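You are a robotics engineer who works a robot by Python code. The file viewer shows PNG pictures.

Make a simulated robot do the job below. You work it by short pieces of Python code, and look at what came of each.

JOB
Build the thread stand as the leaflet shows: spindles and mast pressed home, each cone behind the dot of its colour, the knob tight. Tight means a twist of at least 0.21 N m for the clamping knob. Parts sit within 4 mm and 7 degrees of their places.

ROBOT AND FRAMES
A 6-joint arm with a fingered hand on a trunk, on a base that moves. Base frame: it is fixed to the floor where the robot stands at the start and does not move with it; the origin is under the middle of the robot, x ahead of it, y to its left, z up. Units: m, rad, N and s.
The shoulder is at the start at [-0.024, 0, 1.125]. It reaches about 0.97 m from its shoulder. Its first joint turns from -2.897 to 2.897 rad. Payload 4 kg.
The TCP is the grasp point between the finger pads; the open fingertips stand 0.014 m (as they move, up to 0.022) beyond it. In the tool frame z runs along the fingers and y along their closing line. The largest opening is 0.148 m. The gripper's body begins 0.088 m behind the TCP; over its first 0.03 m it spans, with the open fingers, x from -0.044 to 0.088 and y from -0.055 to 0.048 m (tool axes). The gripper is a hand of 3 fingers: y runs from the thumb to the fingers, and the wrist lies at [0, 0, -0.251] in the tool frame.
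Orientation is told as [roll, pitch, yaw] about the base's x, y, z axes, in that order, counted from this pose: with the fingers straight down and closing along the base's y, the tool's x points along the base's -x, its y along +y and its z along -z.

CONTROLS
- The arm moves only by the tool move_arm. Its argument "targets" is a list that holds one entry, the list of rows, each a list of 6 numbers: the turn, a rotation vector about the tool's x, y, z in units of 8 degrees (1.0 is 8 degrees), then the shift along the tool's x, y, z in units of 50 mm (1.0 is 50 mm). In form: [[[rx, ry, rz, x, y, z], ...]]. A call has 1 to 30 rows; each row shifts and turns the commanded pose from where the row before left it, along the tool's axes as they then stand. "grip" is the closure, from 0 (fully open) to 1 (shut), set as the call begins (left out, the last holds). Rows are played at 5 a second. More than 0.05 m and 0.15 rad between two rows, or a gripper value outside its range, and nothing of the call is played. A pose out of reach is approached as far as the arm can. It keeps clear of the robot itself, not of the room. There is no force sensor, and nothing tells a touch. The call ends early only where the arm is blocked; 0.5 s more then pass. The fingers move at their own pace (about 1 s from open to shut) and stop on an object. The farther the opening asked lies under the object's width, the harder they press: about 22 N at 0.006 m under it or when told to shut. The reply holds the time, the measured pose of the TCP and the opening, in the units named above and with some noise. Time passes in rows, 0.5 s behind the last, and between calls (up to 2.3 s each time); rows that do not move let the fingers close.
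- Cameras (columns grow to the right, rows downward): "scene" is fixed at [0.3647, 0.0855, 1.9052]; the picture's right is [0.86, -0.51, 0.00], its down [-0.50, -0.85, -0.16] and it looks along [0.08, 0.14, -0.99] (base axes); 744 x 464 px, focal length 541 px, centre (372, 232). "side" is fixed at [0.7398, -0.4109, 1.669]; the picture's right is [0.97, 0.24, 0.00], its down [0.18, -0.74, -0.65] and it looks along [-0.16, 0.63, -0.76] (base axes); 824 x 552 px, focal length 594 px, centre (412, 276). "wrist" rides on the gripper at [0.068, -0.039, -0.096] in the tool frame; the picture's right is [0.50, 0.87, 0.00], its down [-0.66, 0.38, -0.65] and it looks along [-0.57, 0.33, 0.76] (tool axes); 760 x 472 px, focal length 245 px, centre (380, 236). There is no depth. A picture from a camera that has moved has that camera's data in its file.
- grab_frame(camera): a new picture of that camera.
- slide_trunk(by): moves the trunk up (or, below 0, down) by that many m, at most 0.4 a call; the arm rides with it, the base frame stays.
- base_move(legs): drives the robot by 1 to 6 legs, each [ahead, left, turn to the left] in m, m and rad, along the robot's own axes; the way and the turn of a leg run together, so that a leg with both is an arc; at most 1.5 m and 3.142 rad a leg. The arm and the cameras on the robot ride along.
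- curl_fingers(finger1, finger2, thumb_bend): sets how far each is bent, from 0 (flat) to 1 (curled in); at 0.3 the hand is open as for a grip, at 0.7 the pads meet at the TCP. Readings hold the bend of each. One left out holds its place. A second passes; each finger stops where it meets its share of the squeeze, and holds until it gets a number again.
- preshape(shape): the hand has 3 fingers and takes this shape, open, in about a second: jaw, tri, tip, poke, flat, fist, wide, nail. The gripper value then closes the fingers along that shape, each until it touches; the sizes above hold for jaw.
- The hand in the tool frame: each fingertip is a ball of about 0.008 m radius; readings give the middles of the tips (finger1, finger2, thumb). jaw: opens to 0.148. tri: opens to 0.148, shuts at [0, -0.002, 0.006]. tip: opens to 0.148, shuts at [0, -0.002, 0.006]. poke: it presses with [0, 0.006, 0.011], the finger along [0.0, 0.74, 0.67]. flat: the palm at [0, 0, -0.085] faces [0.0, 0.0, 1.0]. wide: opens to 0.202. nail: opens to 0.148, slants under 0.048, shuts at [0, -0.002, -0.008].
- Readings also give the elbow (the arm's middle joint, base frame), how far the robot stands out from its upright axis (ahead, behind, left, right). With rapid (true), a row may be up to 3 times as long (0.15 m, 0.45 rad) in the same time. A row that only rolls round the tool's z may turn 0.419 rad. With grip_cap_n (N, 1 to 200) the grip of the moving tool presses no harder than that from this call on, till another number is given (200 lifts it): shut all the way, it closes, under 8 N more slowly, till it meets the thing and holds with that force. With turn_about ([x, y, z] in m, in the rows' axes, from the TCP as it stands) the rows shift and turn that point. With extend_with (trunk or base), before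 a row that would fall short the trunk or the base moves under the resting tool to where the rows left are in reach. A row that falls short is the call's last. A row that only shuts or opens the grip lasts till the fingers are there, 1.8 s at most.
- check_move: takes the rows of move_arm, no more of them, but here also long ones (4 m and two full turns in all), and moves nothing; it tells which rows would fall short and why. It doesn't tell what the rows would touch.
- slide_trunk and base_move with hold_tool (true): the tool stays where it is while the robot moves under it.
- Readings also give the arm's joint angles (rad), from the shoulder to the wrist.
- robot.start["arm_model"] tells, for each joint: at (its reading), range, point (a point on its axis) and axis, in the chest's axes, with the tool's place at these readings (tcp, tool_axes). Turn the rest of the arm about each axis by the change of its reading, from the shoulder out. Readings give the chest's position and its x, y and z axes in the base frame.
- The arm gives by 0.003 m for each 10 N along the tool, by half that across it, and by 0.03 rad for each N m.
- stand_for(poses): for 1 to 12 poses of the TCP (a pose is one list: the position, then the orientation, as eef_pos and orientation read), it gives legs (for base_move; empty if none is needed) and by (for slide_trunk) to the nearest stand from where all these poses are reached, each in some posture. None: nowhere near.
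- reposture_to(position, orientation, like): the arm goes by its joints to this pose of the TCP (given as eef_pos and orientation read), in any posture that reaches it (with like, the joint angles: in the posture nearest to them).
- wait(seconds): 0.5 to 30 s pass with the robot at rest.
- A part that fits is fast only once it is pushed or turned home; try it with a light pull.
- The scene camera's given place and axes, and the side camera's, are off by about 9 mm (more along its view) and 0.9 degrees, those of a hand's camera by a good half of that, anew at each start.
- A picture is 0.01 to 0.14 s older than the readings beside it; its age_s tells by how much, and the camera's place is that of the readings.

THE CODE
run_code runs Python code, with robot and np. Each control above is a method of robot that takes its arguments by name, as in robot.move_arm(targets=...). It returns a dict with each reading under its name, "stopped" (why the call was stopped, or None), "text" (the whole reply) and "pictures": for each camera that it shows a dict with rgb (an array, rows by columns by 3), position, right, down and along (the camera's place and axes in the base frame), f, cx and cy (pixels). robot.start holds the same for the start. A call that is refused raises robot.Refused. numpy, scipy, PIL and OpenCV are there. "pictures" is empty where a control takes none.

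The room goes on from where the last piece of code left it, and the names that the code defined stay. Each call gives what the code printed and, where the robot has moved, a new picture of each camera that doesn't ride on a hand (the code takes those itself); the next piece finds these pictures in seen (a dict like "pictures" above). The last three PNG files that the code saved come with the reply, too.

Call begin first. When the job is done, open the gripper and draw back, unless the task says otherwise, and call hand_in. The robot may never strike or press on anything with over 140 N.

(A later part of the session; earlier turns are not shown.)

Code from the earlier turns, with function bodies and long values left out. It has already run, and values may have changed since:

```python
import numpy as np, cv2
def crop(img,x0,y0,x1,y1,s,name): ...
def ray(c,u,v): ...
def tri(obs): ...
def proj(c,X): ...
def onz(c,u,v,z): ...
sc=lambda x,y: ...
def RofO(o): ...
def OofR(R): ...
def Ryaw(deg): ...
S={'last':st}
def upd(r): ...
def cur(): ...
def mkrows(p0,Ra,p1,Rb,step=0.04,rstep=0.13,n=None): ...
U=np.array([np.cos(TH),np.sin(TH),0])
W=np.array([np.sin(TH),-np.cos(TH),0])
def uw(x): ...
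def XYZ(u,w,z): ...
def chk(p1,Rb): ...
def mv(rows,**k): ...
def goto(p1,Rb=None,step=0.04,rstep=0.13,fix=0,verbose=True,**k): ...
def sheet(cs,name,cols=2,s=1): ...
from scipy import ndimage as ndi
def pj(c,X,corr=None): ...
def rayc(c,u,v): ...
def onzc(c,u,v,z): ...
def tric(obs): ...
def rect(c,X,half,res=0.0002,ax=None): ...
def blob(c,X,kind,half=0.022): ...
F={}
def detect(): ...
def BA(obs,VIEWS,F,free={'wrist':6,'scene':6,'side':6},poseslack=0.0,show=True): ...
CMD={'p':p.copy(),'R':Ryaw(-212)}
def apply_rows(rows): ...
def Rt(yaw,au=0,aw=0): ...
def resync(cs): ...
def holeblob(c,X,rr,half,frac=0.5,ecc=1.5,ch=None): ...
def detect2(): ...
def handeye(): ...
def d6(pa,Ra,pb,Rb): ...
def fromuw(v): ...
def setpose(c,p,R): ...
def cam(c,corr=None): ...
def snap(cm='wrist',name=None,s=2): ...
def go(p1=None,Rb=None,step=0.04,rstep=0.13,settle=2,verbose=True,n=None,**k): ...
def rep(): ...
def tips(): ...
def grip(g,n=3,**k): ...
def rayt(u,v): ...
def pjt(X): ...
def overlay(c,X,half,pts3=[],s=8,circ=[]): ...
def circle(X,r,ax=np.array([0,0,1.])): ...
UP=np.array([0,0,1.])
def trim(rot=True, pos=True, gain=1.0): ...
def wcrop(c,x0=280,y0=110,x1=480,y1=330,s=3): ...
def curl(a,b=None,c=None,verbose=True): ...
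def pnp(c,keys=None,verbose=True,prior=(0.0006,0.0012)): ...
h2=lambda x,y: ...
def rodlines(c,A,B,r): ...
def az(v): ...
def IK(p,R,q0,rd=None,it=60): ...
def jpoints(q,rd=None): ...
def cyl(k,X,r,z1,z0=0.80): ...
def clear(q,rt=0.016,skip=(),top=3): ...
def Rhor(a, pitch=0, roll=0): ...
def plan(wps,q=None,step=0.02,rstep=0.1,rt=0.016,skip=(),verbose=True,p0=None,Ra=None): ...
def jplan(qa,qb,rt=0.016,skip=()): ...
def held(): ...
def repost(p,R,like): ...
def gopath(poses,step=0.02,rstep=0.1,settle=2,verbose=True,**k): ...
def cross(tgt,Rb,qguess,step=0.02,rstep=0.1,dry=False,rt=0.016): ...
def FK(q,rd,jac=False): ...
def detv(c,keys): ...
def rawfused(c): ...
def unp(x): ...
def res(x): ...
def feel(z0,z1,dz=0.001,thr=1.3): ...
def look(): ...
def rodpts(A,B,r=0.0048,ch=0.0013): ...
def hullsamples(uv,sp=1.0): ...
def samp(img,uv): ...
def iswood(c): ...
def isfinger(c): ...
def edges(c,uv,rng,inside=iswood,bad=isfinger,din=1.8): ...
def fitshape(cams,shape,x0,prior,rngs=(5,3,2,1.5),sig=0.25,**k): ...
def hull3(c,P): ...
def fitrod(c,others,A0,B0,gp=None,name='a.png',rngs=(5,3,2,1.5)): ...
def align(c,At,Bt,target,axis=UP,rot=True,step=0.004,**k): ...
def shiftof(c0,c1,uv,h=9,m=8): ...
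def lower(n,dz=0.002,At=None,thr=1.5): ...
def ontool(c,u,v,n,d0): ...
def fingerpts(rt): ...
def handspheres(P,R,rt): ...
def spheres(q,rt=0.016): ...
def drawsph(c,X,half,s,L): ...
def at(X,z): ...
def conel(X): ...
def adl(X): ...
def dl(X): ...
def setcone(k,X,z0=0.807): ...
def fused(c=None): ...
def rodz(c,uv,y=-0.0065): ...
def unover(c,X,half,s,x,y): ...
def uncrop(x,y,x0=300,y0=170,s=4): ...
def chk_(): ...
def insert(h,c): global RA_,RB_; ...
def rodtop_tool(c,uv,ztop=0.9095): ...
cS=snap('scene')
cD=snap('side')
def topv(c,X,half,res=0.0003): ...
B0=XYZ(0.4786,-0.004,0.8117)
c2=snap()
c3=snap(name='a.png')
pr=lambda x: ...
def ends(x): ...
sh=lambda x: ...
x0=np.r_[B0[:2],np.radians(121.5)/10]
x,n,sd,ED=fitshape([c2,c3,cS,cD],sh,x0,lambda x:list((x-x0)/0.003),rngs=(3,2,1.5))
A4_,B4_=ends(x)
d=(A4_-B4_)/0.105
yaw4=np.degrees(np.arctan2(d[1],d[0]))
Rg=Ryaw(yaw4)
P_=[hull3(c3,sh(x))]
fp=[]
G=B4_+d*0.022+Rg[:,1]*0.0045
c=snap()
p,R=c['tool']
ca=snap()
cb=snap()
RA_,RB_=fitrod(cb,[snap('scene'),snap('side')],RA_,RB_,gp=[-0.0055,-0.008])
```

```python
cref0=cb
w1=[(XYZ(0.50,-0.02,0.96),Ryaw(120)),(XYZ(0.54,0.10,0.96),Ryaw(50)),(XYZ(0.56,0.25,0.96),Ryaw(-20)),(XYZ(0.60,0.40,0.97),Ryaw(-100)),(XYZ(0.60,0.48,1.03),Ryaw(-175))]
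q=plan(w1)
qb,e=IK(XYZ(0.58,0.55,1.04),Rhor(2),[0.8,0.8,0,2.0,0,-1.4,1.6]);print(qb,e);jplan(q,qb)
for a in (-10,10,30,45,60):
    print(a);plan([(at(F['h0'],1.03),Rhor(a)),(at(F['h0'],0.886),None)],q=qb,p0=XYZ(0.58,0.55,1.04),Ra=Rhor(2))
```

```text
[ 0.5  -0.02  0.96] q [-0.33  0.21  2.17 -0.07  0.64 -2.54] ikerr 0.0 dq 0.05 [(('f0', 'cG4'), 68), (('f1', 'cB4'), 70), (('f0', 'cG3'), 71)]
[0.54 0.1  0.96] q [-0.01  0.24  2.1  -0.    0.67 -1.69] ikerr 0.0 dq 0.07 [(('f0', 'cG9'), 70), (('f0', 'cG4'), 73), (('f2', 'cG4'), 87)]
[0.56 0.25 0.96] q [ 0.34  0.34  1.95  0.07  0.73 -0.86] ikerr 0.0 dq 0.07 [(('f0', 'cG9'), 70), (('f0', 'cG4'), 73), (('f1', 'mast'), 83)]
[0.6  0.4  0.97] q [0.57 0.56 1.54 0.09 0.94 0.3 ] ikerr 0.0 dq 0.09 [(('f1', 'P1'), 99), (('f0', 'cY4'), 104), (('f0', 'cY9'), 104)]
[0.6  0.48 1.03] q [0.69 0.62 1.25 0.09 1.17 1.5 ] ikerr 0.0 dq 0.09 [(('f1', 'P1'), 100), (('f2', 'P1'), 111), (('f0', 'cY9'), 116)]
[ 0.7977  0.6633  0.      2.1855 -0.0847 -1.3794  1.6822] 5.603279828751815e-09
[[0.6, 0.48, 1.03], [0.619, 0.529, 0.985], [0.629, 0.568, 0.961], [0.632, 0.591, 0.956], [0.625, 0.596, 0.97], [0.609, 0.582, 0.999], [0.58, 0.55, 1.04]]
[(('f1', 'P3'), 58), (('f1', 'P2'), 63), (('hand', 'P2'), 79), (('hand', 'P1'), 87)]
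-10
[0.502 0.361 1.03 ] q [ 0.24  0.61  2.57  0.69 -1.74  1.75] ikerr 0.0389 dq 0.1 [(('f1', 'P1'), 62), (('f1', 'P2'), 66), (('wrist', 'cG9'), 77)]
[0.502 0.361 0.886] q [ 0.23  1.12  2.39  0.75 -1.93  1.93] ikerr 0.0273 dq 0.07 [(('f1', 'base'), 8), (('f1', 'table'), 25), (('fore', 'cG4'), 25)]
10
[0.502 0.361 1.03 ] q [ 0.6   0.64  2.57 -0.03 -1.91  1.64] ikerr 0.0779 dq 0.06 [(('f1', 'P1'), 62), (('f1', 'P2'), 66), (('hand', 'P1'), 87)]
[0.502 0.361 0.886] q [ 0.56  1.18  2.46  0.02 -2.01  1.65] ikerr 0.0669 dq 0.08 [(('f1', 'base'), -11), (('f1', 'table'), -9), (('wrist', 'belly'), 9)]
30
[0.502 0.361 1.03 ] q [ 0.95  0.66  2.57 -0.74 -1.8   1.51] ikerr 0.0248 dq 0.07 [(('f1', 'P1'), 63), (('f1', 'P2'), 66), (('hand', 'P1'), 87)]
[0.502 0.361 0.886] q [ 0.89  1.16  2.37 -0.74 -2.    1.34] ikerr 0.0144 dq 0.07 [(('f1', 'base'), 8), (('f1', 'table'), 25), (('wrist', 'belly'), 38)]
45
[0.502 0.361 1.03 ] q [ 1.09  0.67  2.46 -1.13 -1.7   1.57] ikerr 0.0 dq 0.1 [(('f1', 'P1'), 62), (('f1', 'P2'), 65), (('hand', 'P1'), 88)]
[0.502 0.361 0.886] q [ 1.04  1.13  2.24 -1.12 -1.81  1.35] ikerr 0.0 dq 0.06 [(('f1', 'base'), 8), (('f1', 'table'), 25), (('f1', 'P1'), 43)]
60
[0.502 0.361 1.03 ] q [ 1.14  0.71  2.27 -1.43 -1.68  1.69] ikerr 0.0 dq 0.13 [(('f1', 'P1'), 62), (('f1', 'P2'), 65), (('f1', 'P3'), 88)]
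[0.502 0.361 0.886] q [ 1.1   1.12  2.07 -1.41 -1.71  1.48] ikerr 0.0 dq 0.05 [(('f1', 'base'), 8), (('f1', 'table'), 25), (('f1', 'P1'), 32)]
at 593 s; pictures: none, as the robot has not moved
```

```python
go(*w1[0],step=0.015);print(held())
gopath(w1[1:3],step=0.015,rstep=0.1);print(held())
gopath(w1[3:],step=0.015,rstep=0.1);print(held())
cc_=snap();print(shiftof(cref0,cc_,pjt(RA_)))
sheet([wcrop(cref0),wcrop(cc_)],'b.png')
```

```text
at [ 0.4996 -0.0202  0.9602] err [-0.4 -0.2  0.2] [ 0.07  0.02 -0.03] open 0.0087
(0.0087, [[7.4, 4.1, -9.2], [-7.2, 3.2, -9.6], [-0.1, -15.2, -8.7]])
at [0.5596 0.2502 0.9593] err [-0.4  0.2 -0.7] [0.18 0.19 0.07] open 0.0087
(0.0087, [[7.4, 4.1, -9.2], [-7.2, 3.2, -9.6], [-0.1, -15.2, -8.7]])
at [0.6008 0.4795 1.0293] err [ 0.8 -0.5 -0.7] [0.28 0.32 0.13] open 0.0086
(0.0086, [[7.4, 4.1, -9.2], [-7.2, 3.2, -9.6], [-0.1, -15.2, -8.7]])
[ 8 -1]
at 607 s; pictures: scene, side, b.png
```

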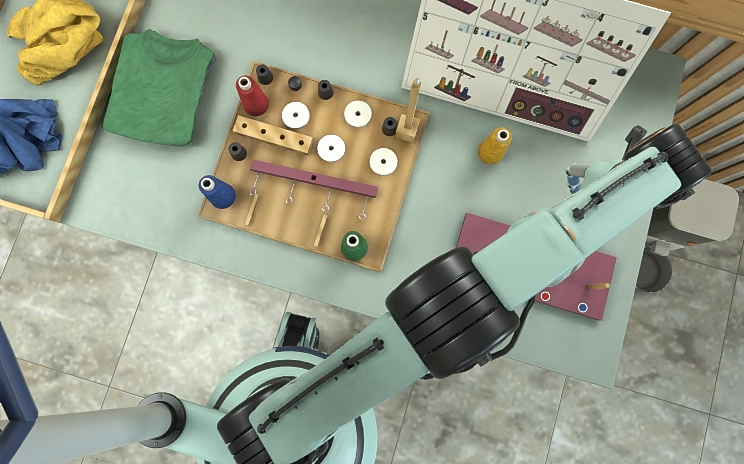

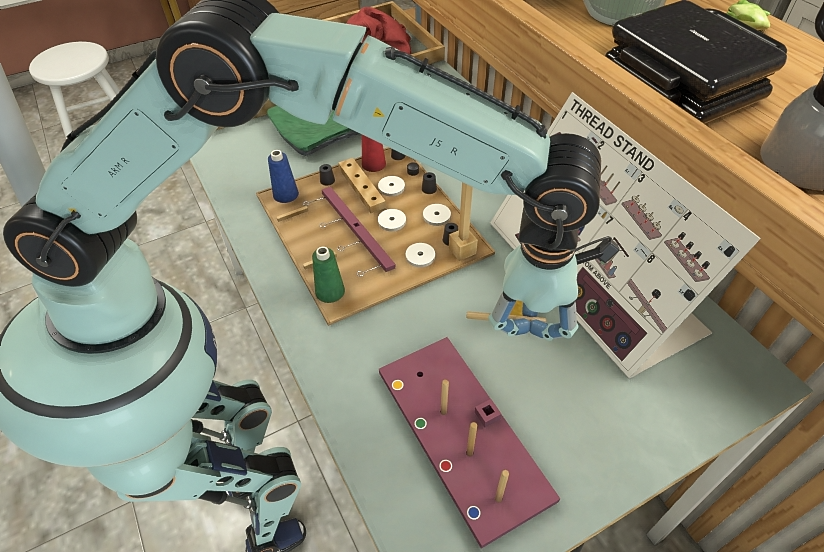

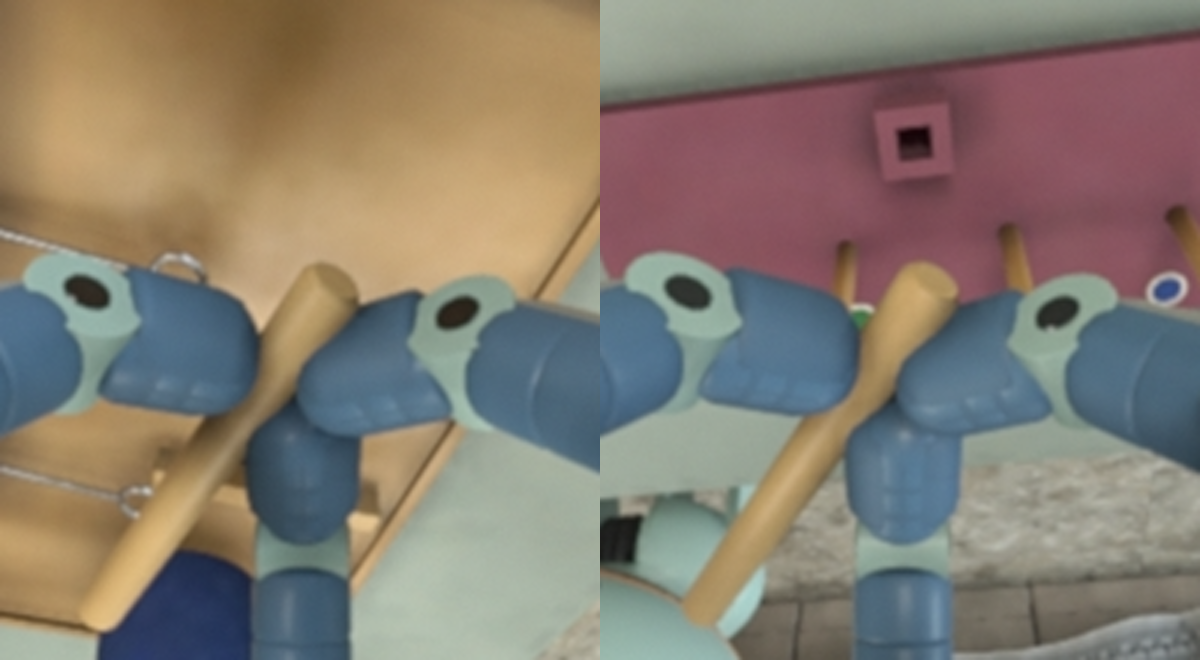

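```python
cross(XYZ(0.58,0.55,1.04),Rhor(2),[0.8,0.8,0,2.0,0,-1.4,1.6],step=0.015,rstep=0.08)
print(held())
w2=[(XYZ(0.58,0.46,1.04),Rhor(30)),(XYZ(0.55,0.38,1.03),Rhor(48)),(at(F['h0'],1.01),Rhor(50)),(at(F['h0'],0.93),Rhor(50))]
plan(w2)
cc_=snap();sheet([wcrop(cref0),wcrop(cc_)],'b.png')
```

```text
[[0.601, 0.479, 1.029], [0.619, 0.529, 0.985], [0.629, 0.568, 0.96], [0.631, 0.591, 0.956], [0.625, 0.596, 0.97], [0.609, 0.582, 0.999], [0.58, 0.55, 1.04]]
[(('f1', 'P3'), 58), (('f1', 'P2'), 63), (('hand', 'P2'), 79), (('hand', 'P1'), 87)]
at [0.6309 0.5715 0.9584] err [ 1.1  0.6 -0.9] [0.01 0.06 0.32] open 0.0086
[0.73, 0.637, 0.0, 1.576, 0.044, 0.278, 1.55]
at [0.6299 0.597  0.9582] err [ 0.1  1.2 -1.7] [-0.13 -0.01 -0.13] open 0.0086
[0.752, 0.648, 0.0, 1.784, 0.01, -0.286, 1.588]
at [0.5798 0.5507 1.0391] err [-0.2  0.7 -0.9] [-0.09 -0.02  0.01] open 0.0086
[0.798, 0.667, 0.0, 2.185, -0.086, -1.384, 1.681]
(0.0086, [[7.4, 4.1, -9.2], [-7.2, 3.2, -9.6], [-0.1, -15.2, -8.7]])
[0.58 0.46 1.04] q [ 0.94  0.66  2.25 -0.71 -1.53  1.75] ikerr 0.0 dq 0.13 [(('f1', 'P2'), 70), (('f1', 'P1'), 76), (('hand', 'P1'), 88)]
[0.55 0.38 1.03] q [ 1.01  0.68  2.31 -1.09 -1.63  1.69] ikerr 0.0 dq 0.08 [(('f1', 'P1'), 60), (('f1', 'P2'), 81), (('hand', 'P1'), 92)]
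[0.502 0.361 1.01 ] q [ 1.11  0.75  2.38 -1.24 -1.7   1.56] ikerr 0.0 dq 0.05 [(('f1', 'P1'), 56), (('hand', 'P1'), 107), (('f1', 'P2'), 110)]
[0.502 0.361 0.93 ] q [ 1.08  0.99  2.27 -1.23 -1.75  1.43] ikerr 0.0 dq 0.06 [(('f1', 'P1'), 40), (('f1', 'base'), 52), (('f0', 'P1'), 62)]
at 614 s; pictures: scene, side, b.png
```

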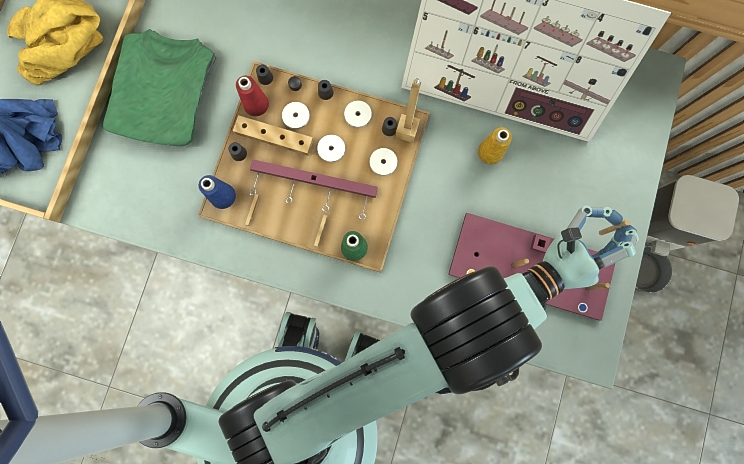

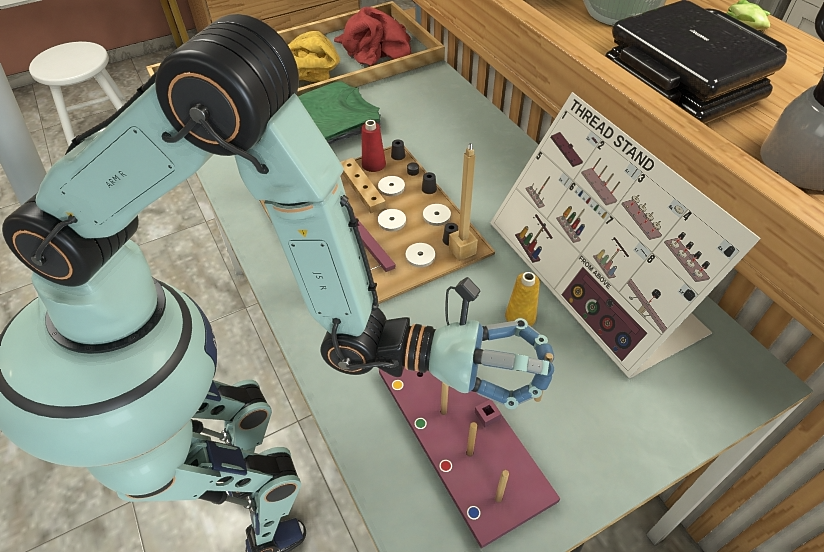

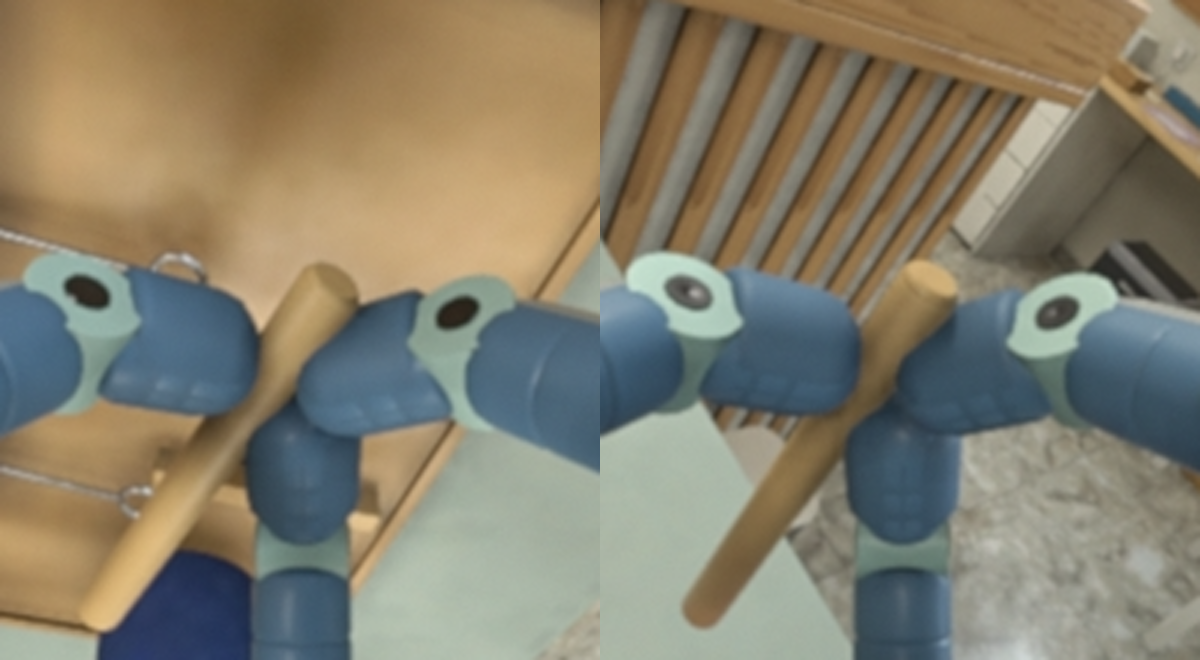

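```python
gopath(w2[:3],step=0.015,rstep=0.08)
R_=Rhor(50);go(F['h0']+UP*0.03-R_@RB_,R_,step=0.012);print(held())
c=pnp(snap());RA_,RB_=fitrod(c,[snap('scene'),snap('side')],RA_,RB_,gp=[-0.006,-0.008])
```

```text
at [0.5018 0.3612 1.0088] err [ 0.1  0.7 -1.2] [0.12 0.05 0.05] open 0.0085
at [0.5097 0.3659 0.9291] err [ 0.   0.3 -0.7] [0.05 0.09 0.11] open 0.0085
(0.0085, [[7.4, 4.1, -9.2], [-7.2, 3.2, -9.6], [-0.1, -15.2, -8.7]])
pnp ['h0'] shift [ 0.43 -0.39  0.15] rot [ 0.01  0.01 -0.  ] max px 0.01
tool A [21.4 -6.8 -4.3] B [-59.1 -10.2 -18.9] r 4.38 n [200, 27, 23] sd [0.17 0.08 0.24 1.69 0.42 1.07]
world B [0.4904 0.3578 0.8703] tilt deg [10.34  1.18]
at 620 s; pictures: scene, side, a.png
```

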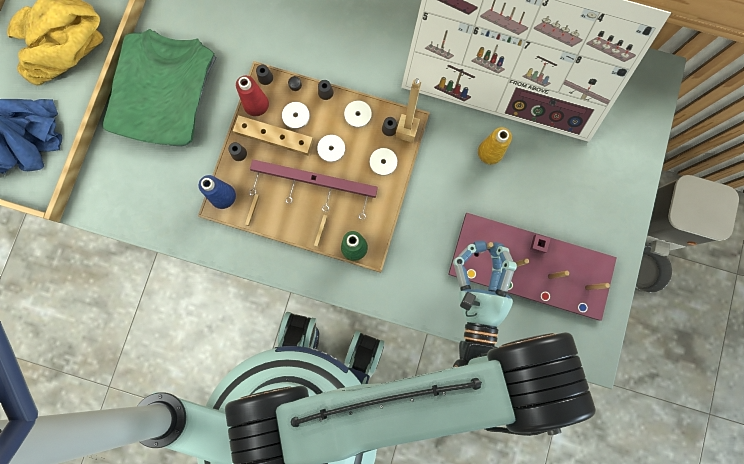

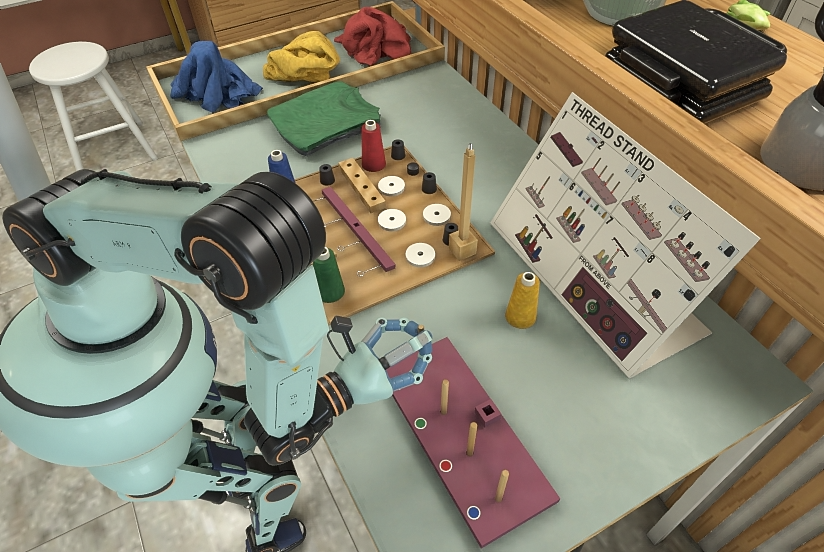

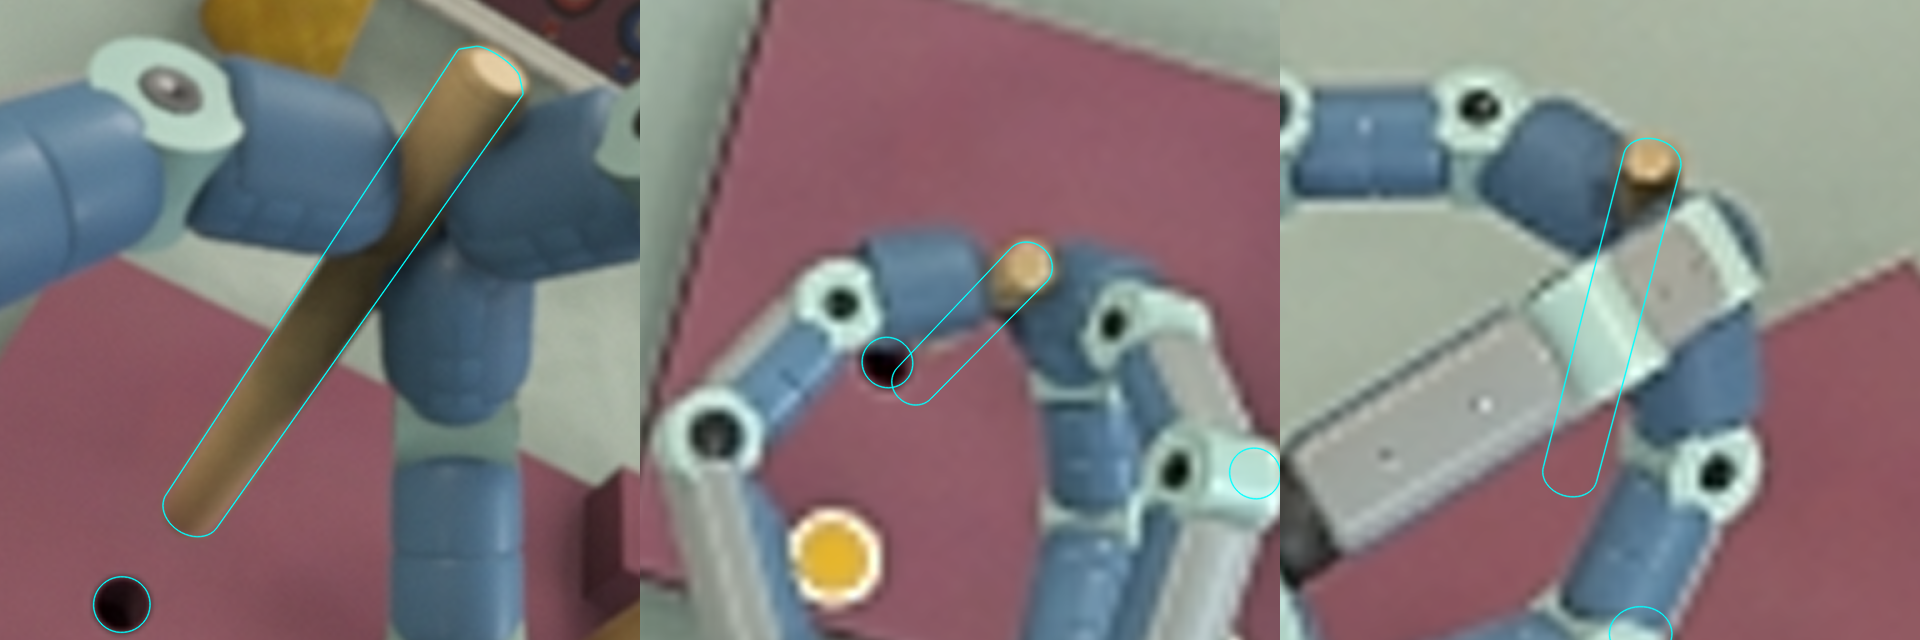

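```python
cS=snap('scene');cD=snap('side')
def fitrod2(c,others,A0,B0,r=0.0047,rngs=(4,3,2,1.5),name='a.png',sdA=0.002,sdd=0.05):
    p,R=c['tool'];d0=(B0-A0)/np.linalg.norm(B0-A0)
    def AB(x):
        d=d0+np.array([0,x[3],x[4]])*10;d/=np.linalg.norm(d);return x[:3],x[:3]+0.105*d
    sh=lambda x:rodpts(p+R@AB(x)[0],p+R@AB(x)[1],r)
    x,n,sd,ED=fitshape([c]+others,sh,np.r_[A0,0,0],lambda x:list((x[:3]-A0)/sdA)+list(x[3:]*10/sdd),rngs)
    At,Bt=AB(x);A,B=p+R@At,p+R@Bt;d=(A-B)/0.105
    print('tool A',np.round(At*1000,1),'B',np.round(Bt*1000,1),'n',n,'sd',np.round(sd*1000,2));print('world B',uw(B),'tilt',np.round(np.degrees(uw(d)[:2]),2))
    if name: sheet([overlay(cc_,(A+B)/2,80 if cc_['cam']=='wrist' else 32,[hull3(cc_,sh(x))]+[circle(F['h0'],0.0052)],s=4 if cc_['cam']=='wrist' else 10) for cc_ in [c]+others],name,cols=3)
    return At,Bt
RA_,RB_=fitrod2(c,[],np.array([0.0225,-0.0068,-0.008]),np.array([-0.0825,-0.006,-0.0075]),name=None)
p,R=c['tool']
sheet([overlay(cc_,p+R@(RA_+RB_)/2,80 if cc_['cam']=='wrist' else 32,[hull3(cc_,rodpts(p+R@RA_,p+R@RB_,0.0047))]+[circle(F['h0'],0.0052)],s=4 if cc_['cam']=='wrist' else 10) for cc_ in (c,cS,cD)],'a.png',cols=3)
```

```text
tool A [20.4 -6.2 -3.2] B [-84.6  -3.8  -3.5] n [198] sd [0.34 0.21 0.64 0.14 0.48]
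world B [0.5065 0.3622 0.8448] tilt [-0.13 -1.24]
at 620 s; pictures: a.png
```

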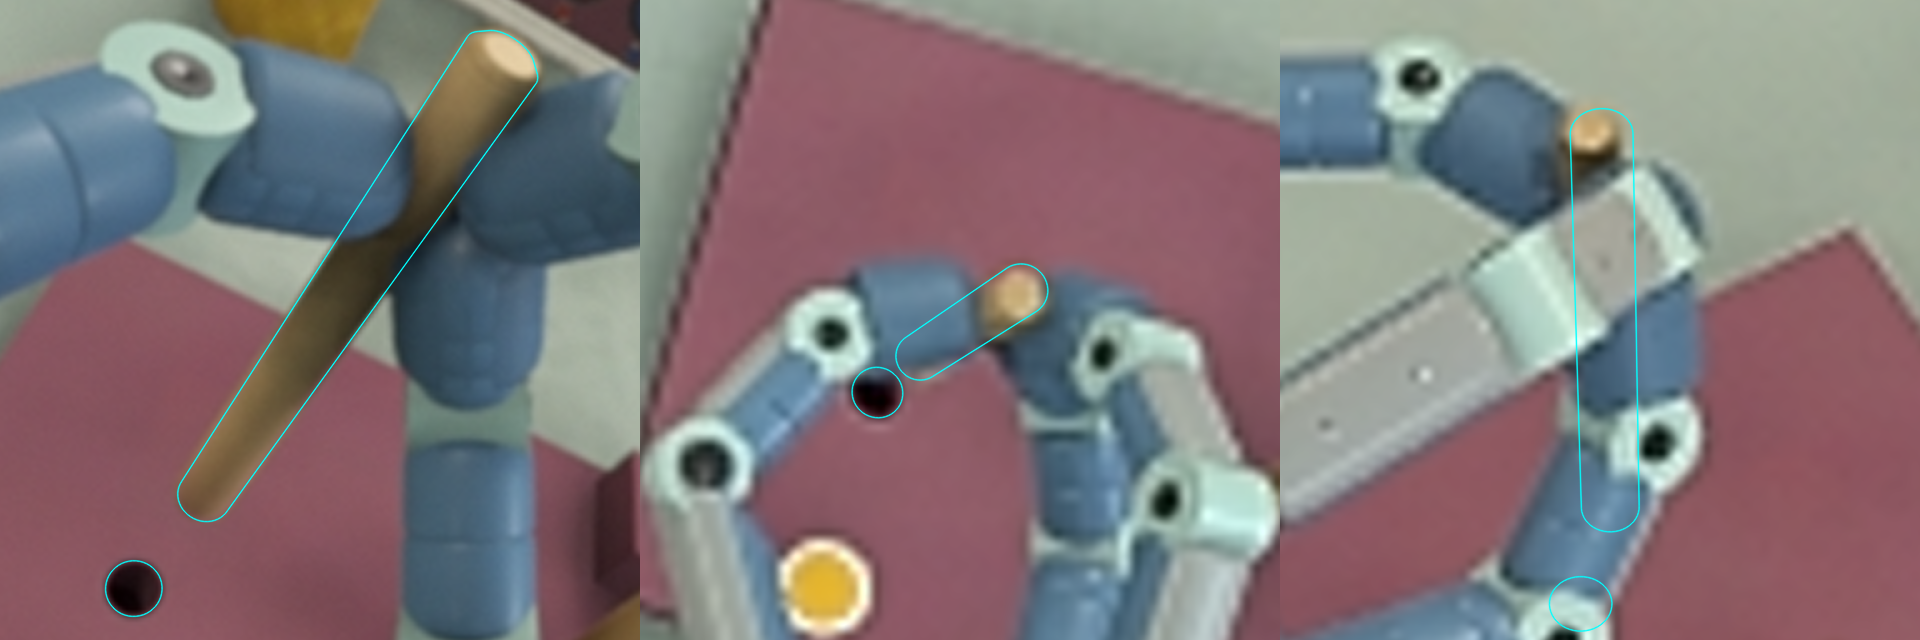

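```python
def brightblob(c,X,half,s=8):
    u0,v0=np.round(pj(c,X)).astype(int);im=overlay(c,X,half,[],s=s).astype(float)
    g=im[...,0]-0.5*im[...,2];n=g.shape[0]//2
    mx=g[n-half*s//2:n+half*s//2,n-half*s//2:n+half*s//2].max();m=g>mx*0.8;lab,k=ndi.label(m)
    best=max(range(1,k+1),key=lambda i:(lab==i).sum());yy,xx=np.nonzero(lab==best)
    return (xx.mean()-(s-1)/2)/s+u0-half,(yy.mean()-(s-1)/2)/s+v0-half
Aw=p+R@RA_
ob=[(c,*brightblob(c,Aw,16)),(cS,*brightblob(cS,Aw,5)),(cD,*brightblob(cD,Aw,5))];print([o[1:] for o in ob])
X,e=tric(ob);print(uw(X),e,R.T@(X-p)*1000)
X2,e=tric(ob[1:]);print(uw(X2),e,R.T@(X2-p)*1000)
sheet([overlay(c,X,20,[[X]],s=16),overlay(cS,X-UP*0.05,20,[[X]],s=16),overlay(cD,X,20,[[X]],s=16)],'a.png',cols=3)
```

```text
[(np.float64(390.2599667159763), np.float64(202.07259615384615)), (np.float64(490.2080938697318), np.float64(243.88888888888889)), (np.float64(420.5287162162162), np.float64(326.53031650071125))]
[0.5048 0.3594 0.95  ] [0.33 0.4  0.2 ] [20.6041 -6.9395 -4.634 ]
[0.5049 0.3592 0.9494] [0.15 0.15] [19.9973 -7.1908 -4.4481]
at 620 s; pictures: a.png
```

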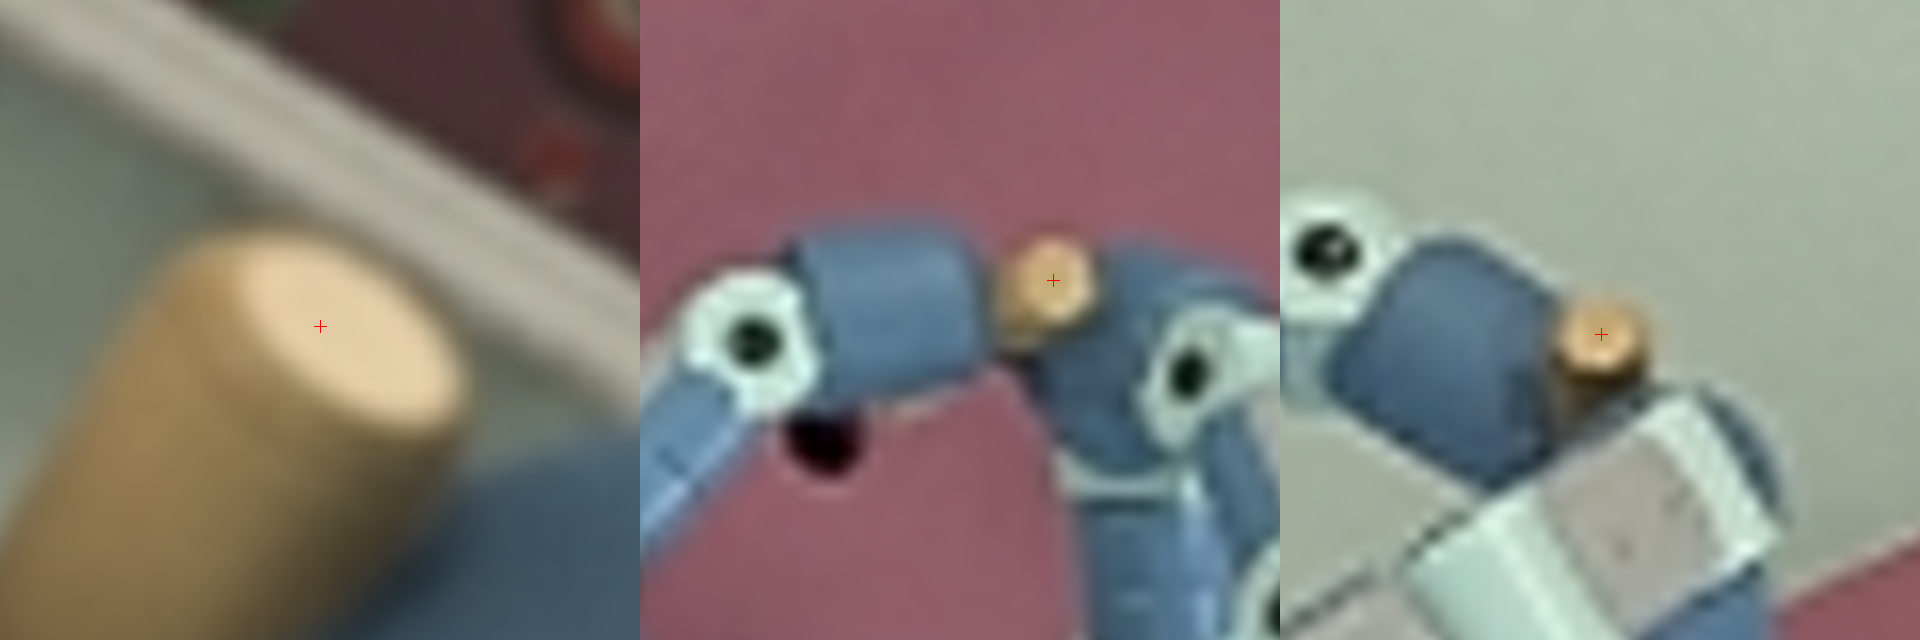

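```python
RA_=np.array([0.0205,-0.0067,-0.0045]);RB_=np.array([-0.0845,-0.004,-0.004])
R_=Rhor(36);tg=F['h0']+UP*0.03+U*0.015-R_@RB_
plan([(tg,R_)])
go(tg,R_,step=0.006,rstep=0.05)
c=pnp(snap());cS=snap('scene');cD=snap('side')
RA_,RB_=fitrod2(c,[cS,cD],RA_,RB_,r=0.0046,rngs=(3,2,1.5),sdA=0.0005,sdd=0.03)
```

```text
[0.52  0.365 0.932] q [ 0.93  0.99  2.39 -0.85 -1.86  1.41] ikerr 0.0 dq 0.13 [(('f1', 'P1'), 34), (('f1', 'base'), 53), (('f0', 'P1'), 58)]
at [0.5202 0.3661 0.9306] err [-0.1  1.1 -1.1] [ 0.   -0.02  0.18] open 0.0084
pnp ['d0', 'd2', 'h0'] shift [ 0.75 -0.24  0.33] rot [-0.02  0.01 -0.04] max px 0.03
tool A [21.7 -6.2 -5.4] B [-83.3  -6.5  -4.6] n [198, 36, 16] sd [0.18 0.08 0.18 0.11 0.16]
world B [0.5175 0.3588 0.8479] tilt [-0.43  0.08]
at 621 s; pictures: scene, side, a.png
```

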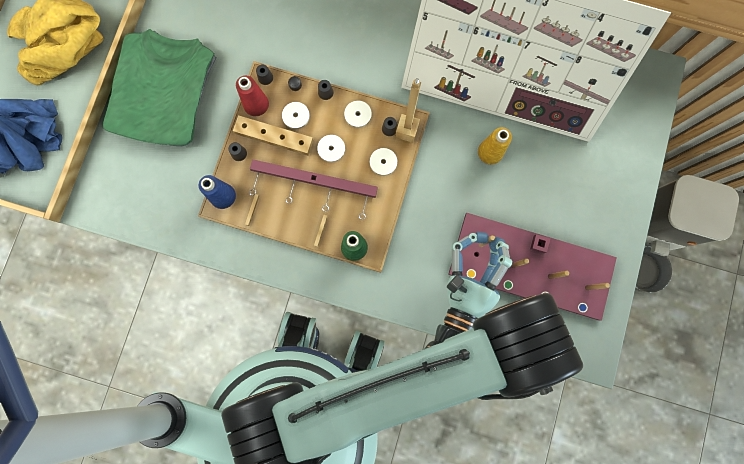

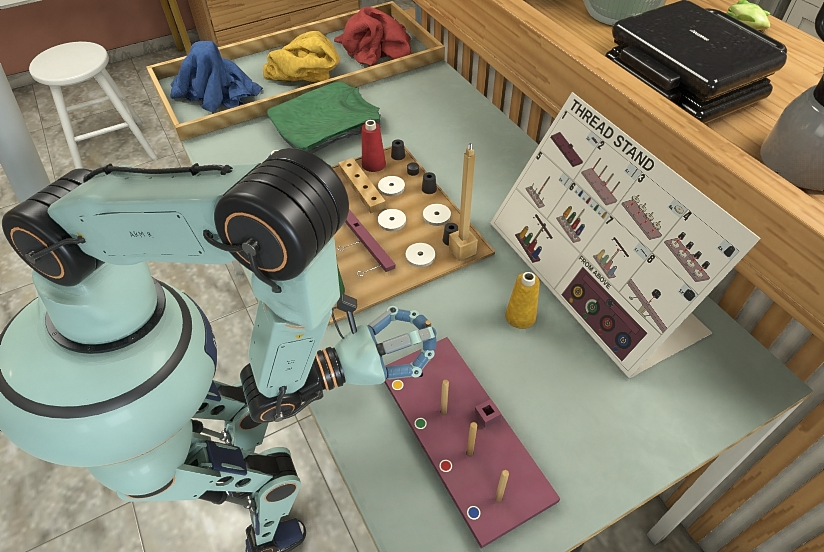

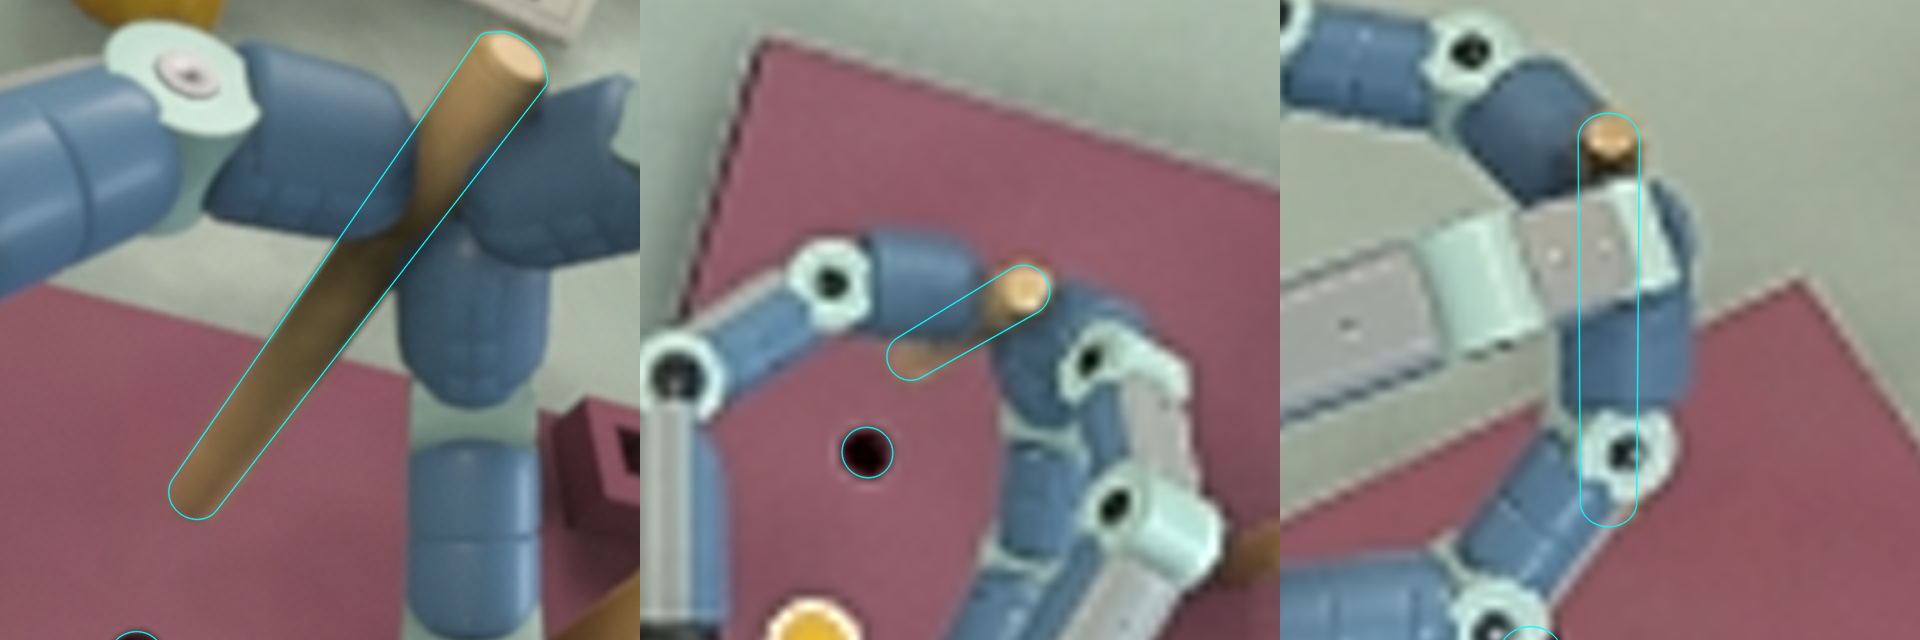

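```python
R_=Rhor(38);plan([(F['h0']+UP*0.01-R_@RB_,R_),(F['h0']-UP*0.014-R_@RB_,R_)])
go(F['h0']+UP*0.015-R_@RB_,R_,step=0.005,rstep=0.03)
c=pnp(snap());RA_,RB_=fitrod2(c,[snap('scene'),snap('side')],RA_,RB_,r=0.0046,rngs=(3,2,1.5),sdA=0.0005,sdd=0.03,name=None)
align(c,RA_,RB_,F['h0']+UP*0.003)
c=pnp(snap());RA_,RB_=fitrod2(c,[snap('scene'),snap('side')],RA_,RB_,r=0.0046,rngs=(2,1.5),sdA=0.0005,sdd=0.03)
print(uw(F['h0']),held())
```

```text
[0.506 0.367 0.911] q [ 0.99  1.06  2.34 -0.95 -1.86  1.37] ikerr 0.0 dq 0.05 [(('f1', 'base'), 33), (('f1', 'P1'), 39), (('f0', 'P1'), 48)]
[0.506 0.367 0.887] q [ 0.98  1.13  2.29 -0.95 -1.88  1.35] ikerr 0.0 dq 0.04 [(('f1', 'base'), 9), (('f1', 'table'), 26), (('f1', 'P1'), 39)]
at [0.505  0.3692 0.9149] err [-0.8  1.8 -0.6] [-0.02  0.12 -0.11] open 0.0084
pnp ['d0', 'd2', 'h0'] shift [ 0.88 -1.08 -0.33] rot [-0.04 -0.04  0.03] max px 0.15
tool A [21.6 -6.4 -5.5] B [-83.4  -6.2  -4.4] n [198, 24, 15] sd [0.19 0.07 0.19 0.08 0.18]
world B [0.5025 0.3622 0.8317] tilt [-0.65 -0.23]
at [0.5058 0.3672 0.9025] err [-0.2  1.1 -1.5] [ 0.16  0.14 -0.02] open 0.0084
pnp ['d0'] shift [ 0.78 -0.45  0.1 ] rot [ 0.01  0.01 -0.  ] max px 0.01
tool A [21.7 -6.5 -5.8] B [-83.3  -6.4  -5. ] n [193, 21, 19] sd [0.16 0.07 0.18 0.08 0.17]
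world B [0.5018 0.3597 0.8195] tilt [0.04 0.32]
[0.5018 0.3605 0.8172] (0.0084, [[5.5, 4.1, -9.3], [-7.2, 3.2, -9.6], [-0.1, -15.2, -8.7]])
at 624 s; pictures: scene, side, a.png
```

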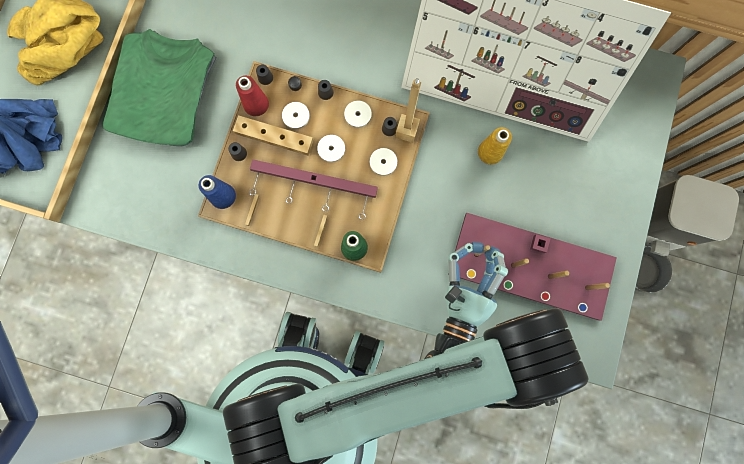

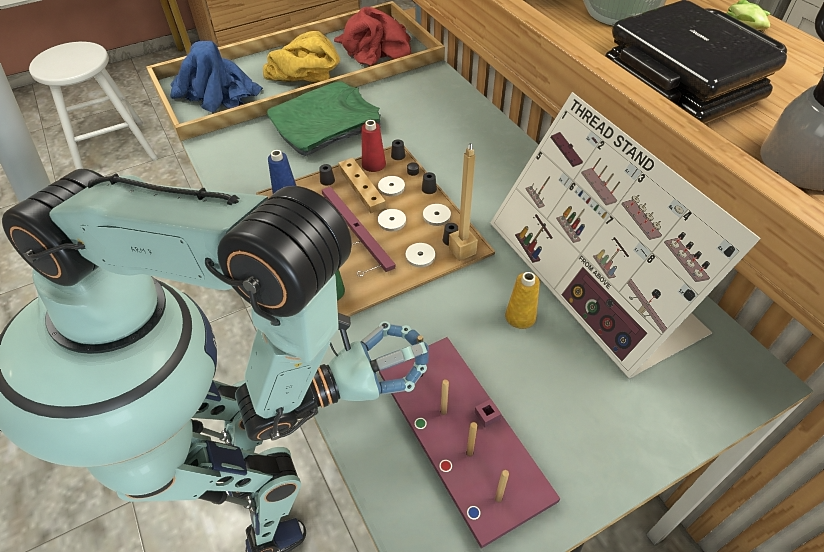

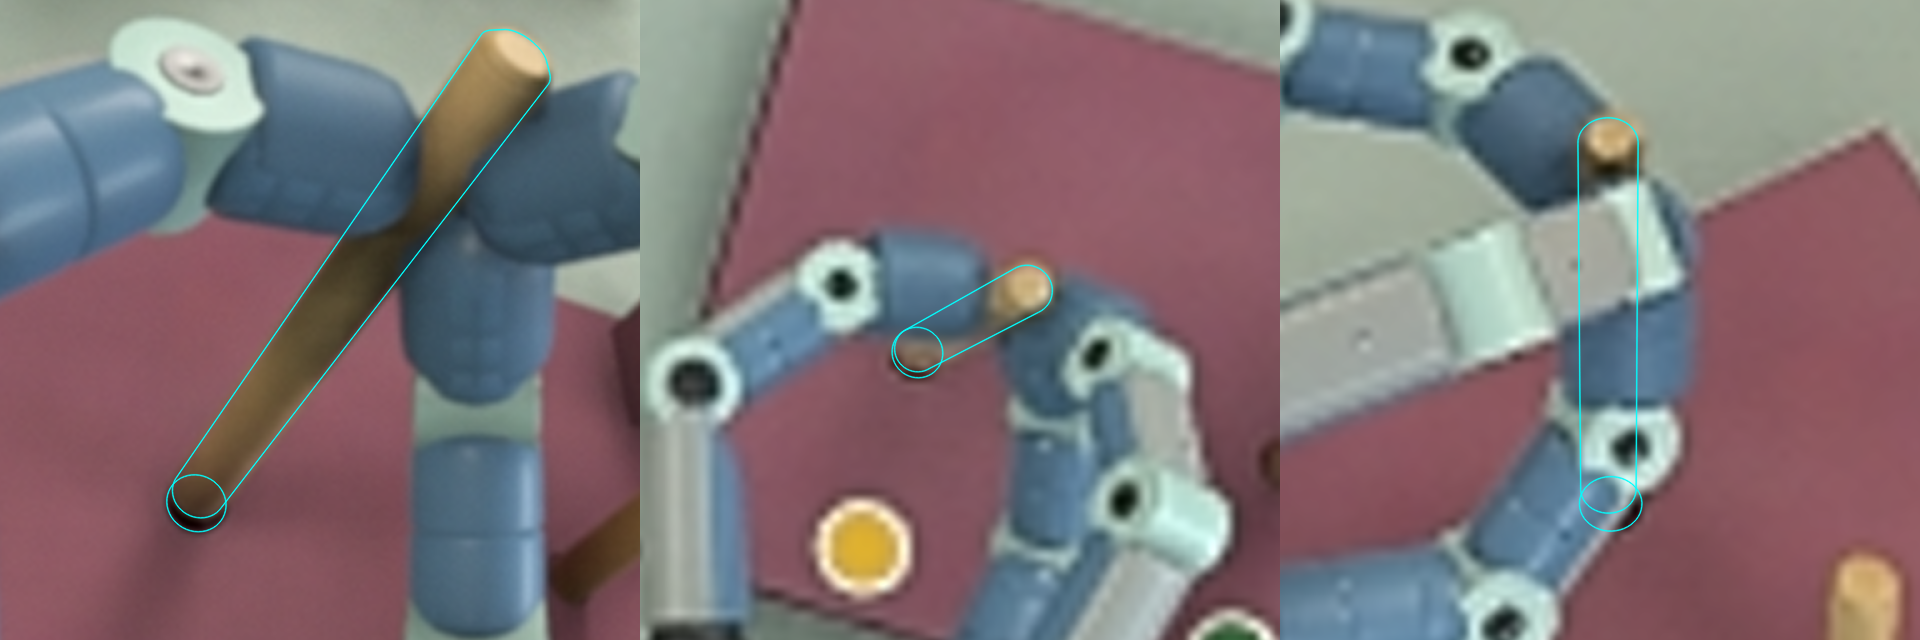

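```python
go(CMD['p']+W*0.0007,step=0.002,verbose=False)
cs=lower(7,thr=1.8)
sheet([wcrop(cs[0]),wcrop(cs[-1])],'b.png')
```

```text
1 [-0.2  0.3  0.3  0.  -0.  -0. ] top shift px [0. 0.] 0.0084
2 [-0.3 -0.1 -0.1  0.1  0.   0. ] top shift px [ 0.1 -0. ] 0.0084
3 [-0.1 -0.   0.1  0.1 -0.  -0. ] top shift px [0. 0.] 0.0084
4 [-0.3 -0.2  0.3  0.   0.   0. ] top shift px [0. 0.] 0.0084
5 [-0.7 -0.3 -0.2  0.1  0.  -0. ] top shift px [ 0. -0.] 0.0084
6 [-0.  -0.6  0.1  0.1 -0.   0. ] top shift px [0. 0.] 0.0084
7 [-0.2 -0.  -0.2  0.1 -0.  -0. ] top shift px [ 0. -0.] 0.0084
at 628 s; pictures: scene, side, b.png
```

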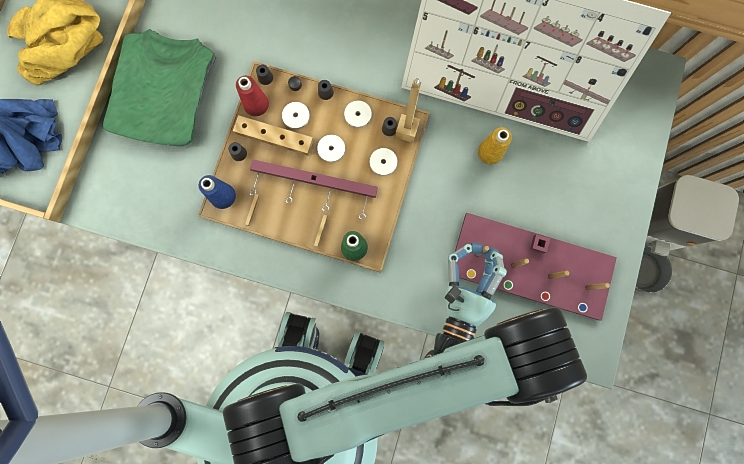

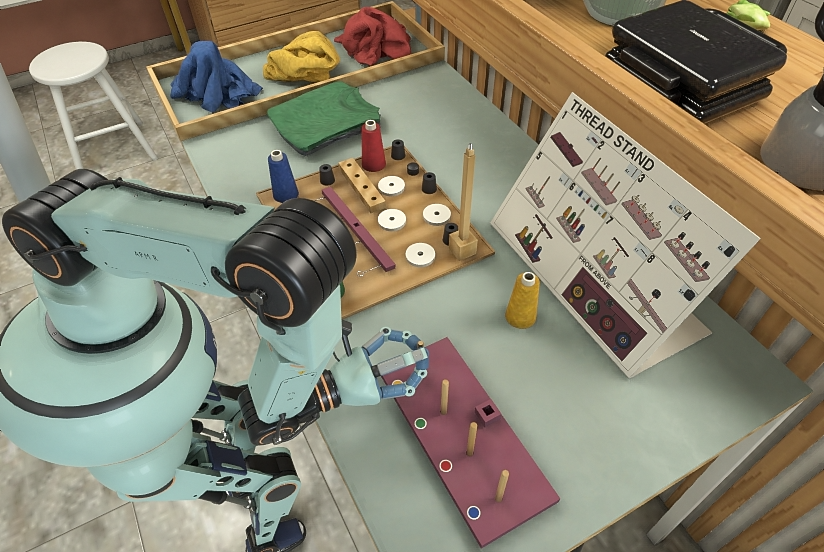

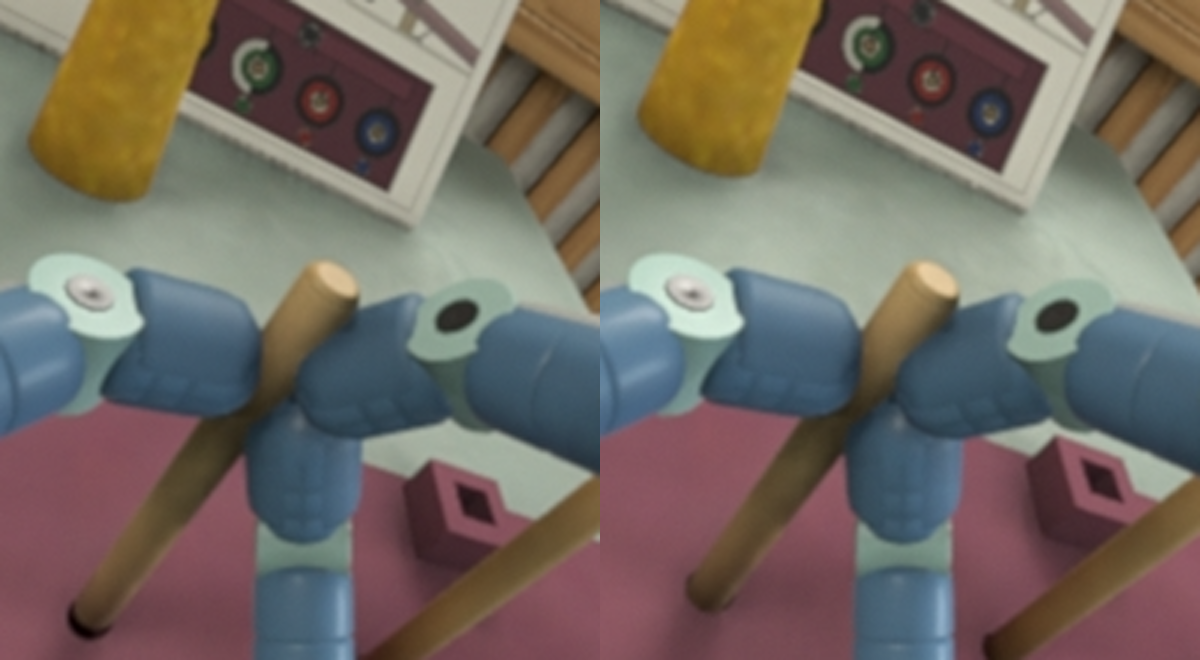

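```python
cs=lower(5,dz=0.001,thr=1.0)
sheet([wcrop(cs[0]),wcrop(cs[-1])],'b.png')
print(uw(CMD['p']))
```

```text
1 [ 0.1  0.1  0.5 -0.1  0.   0. ] top shift px [ 0.1 -0.1] 0.0084
2 [-0.6 -0.2  0.9  0.   0.1  0. ] top shift px [ 0.5 -1.1] 0.0084
[0.506  0.3668 0.888 ]
at 629 s; pictures: scene, side, b.png
```

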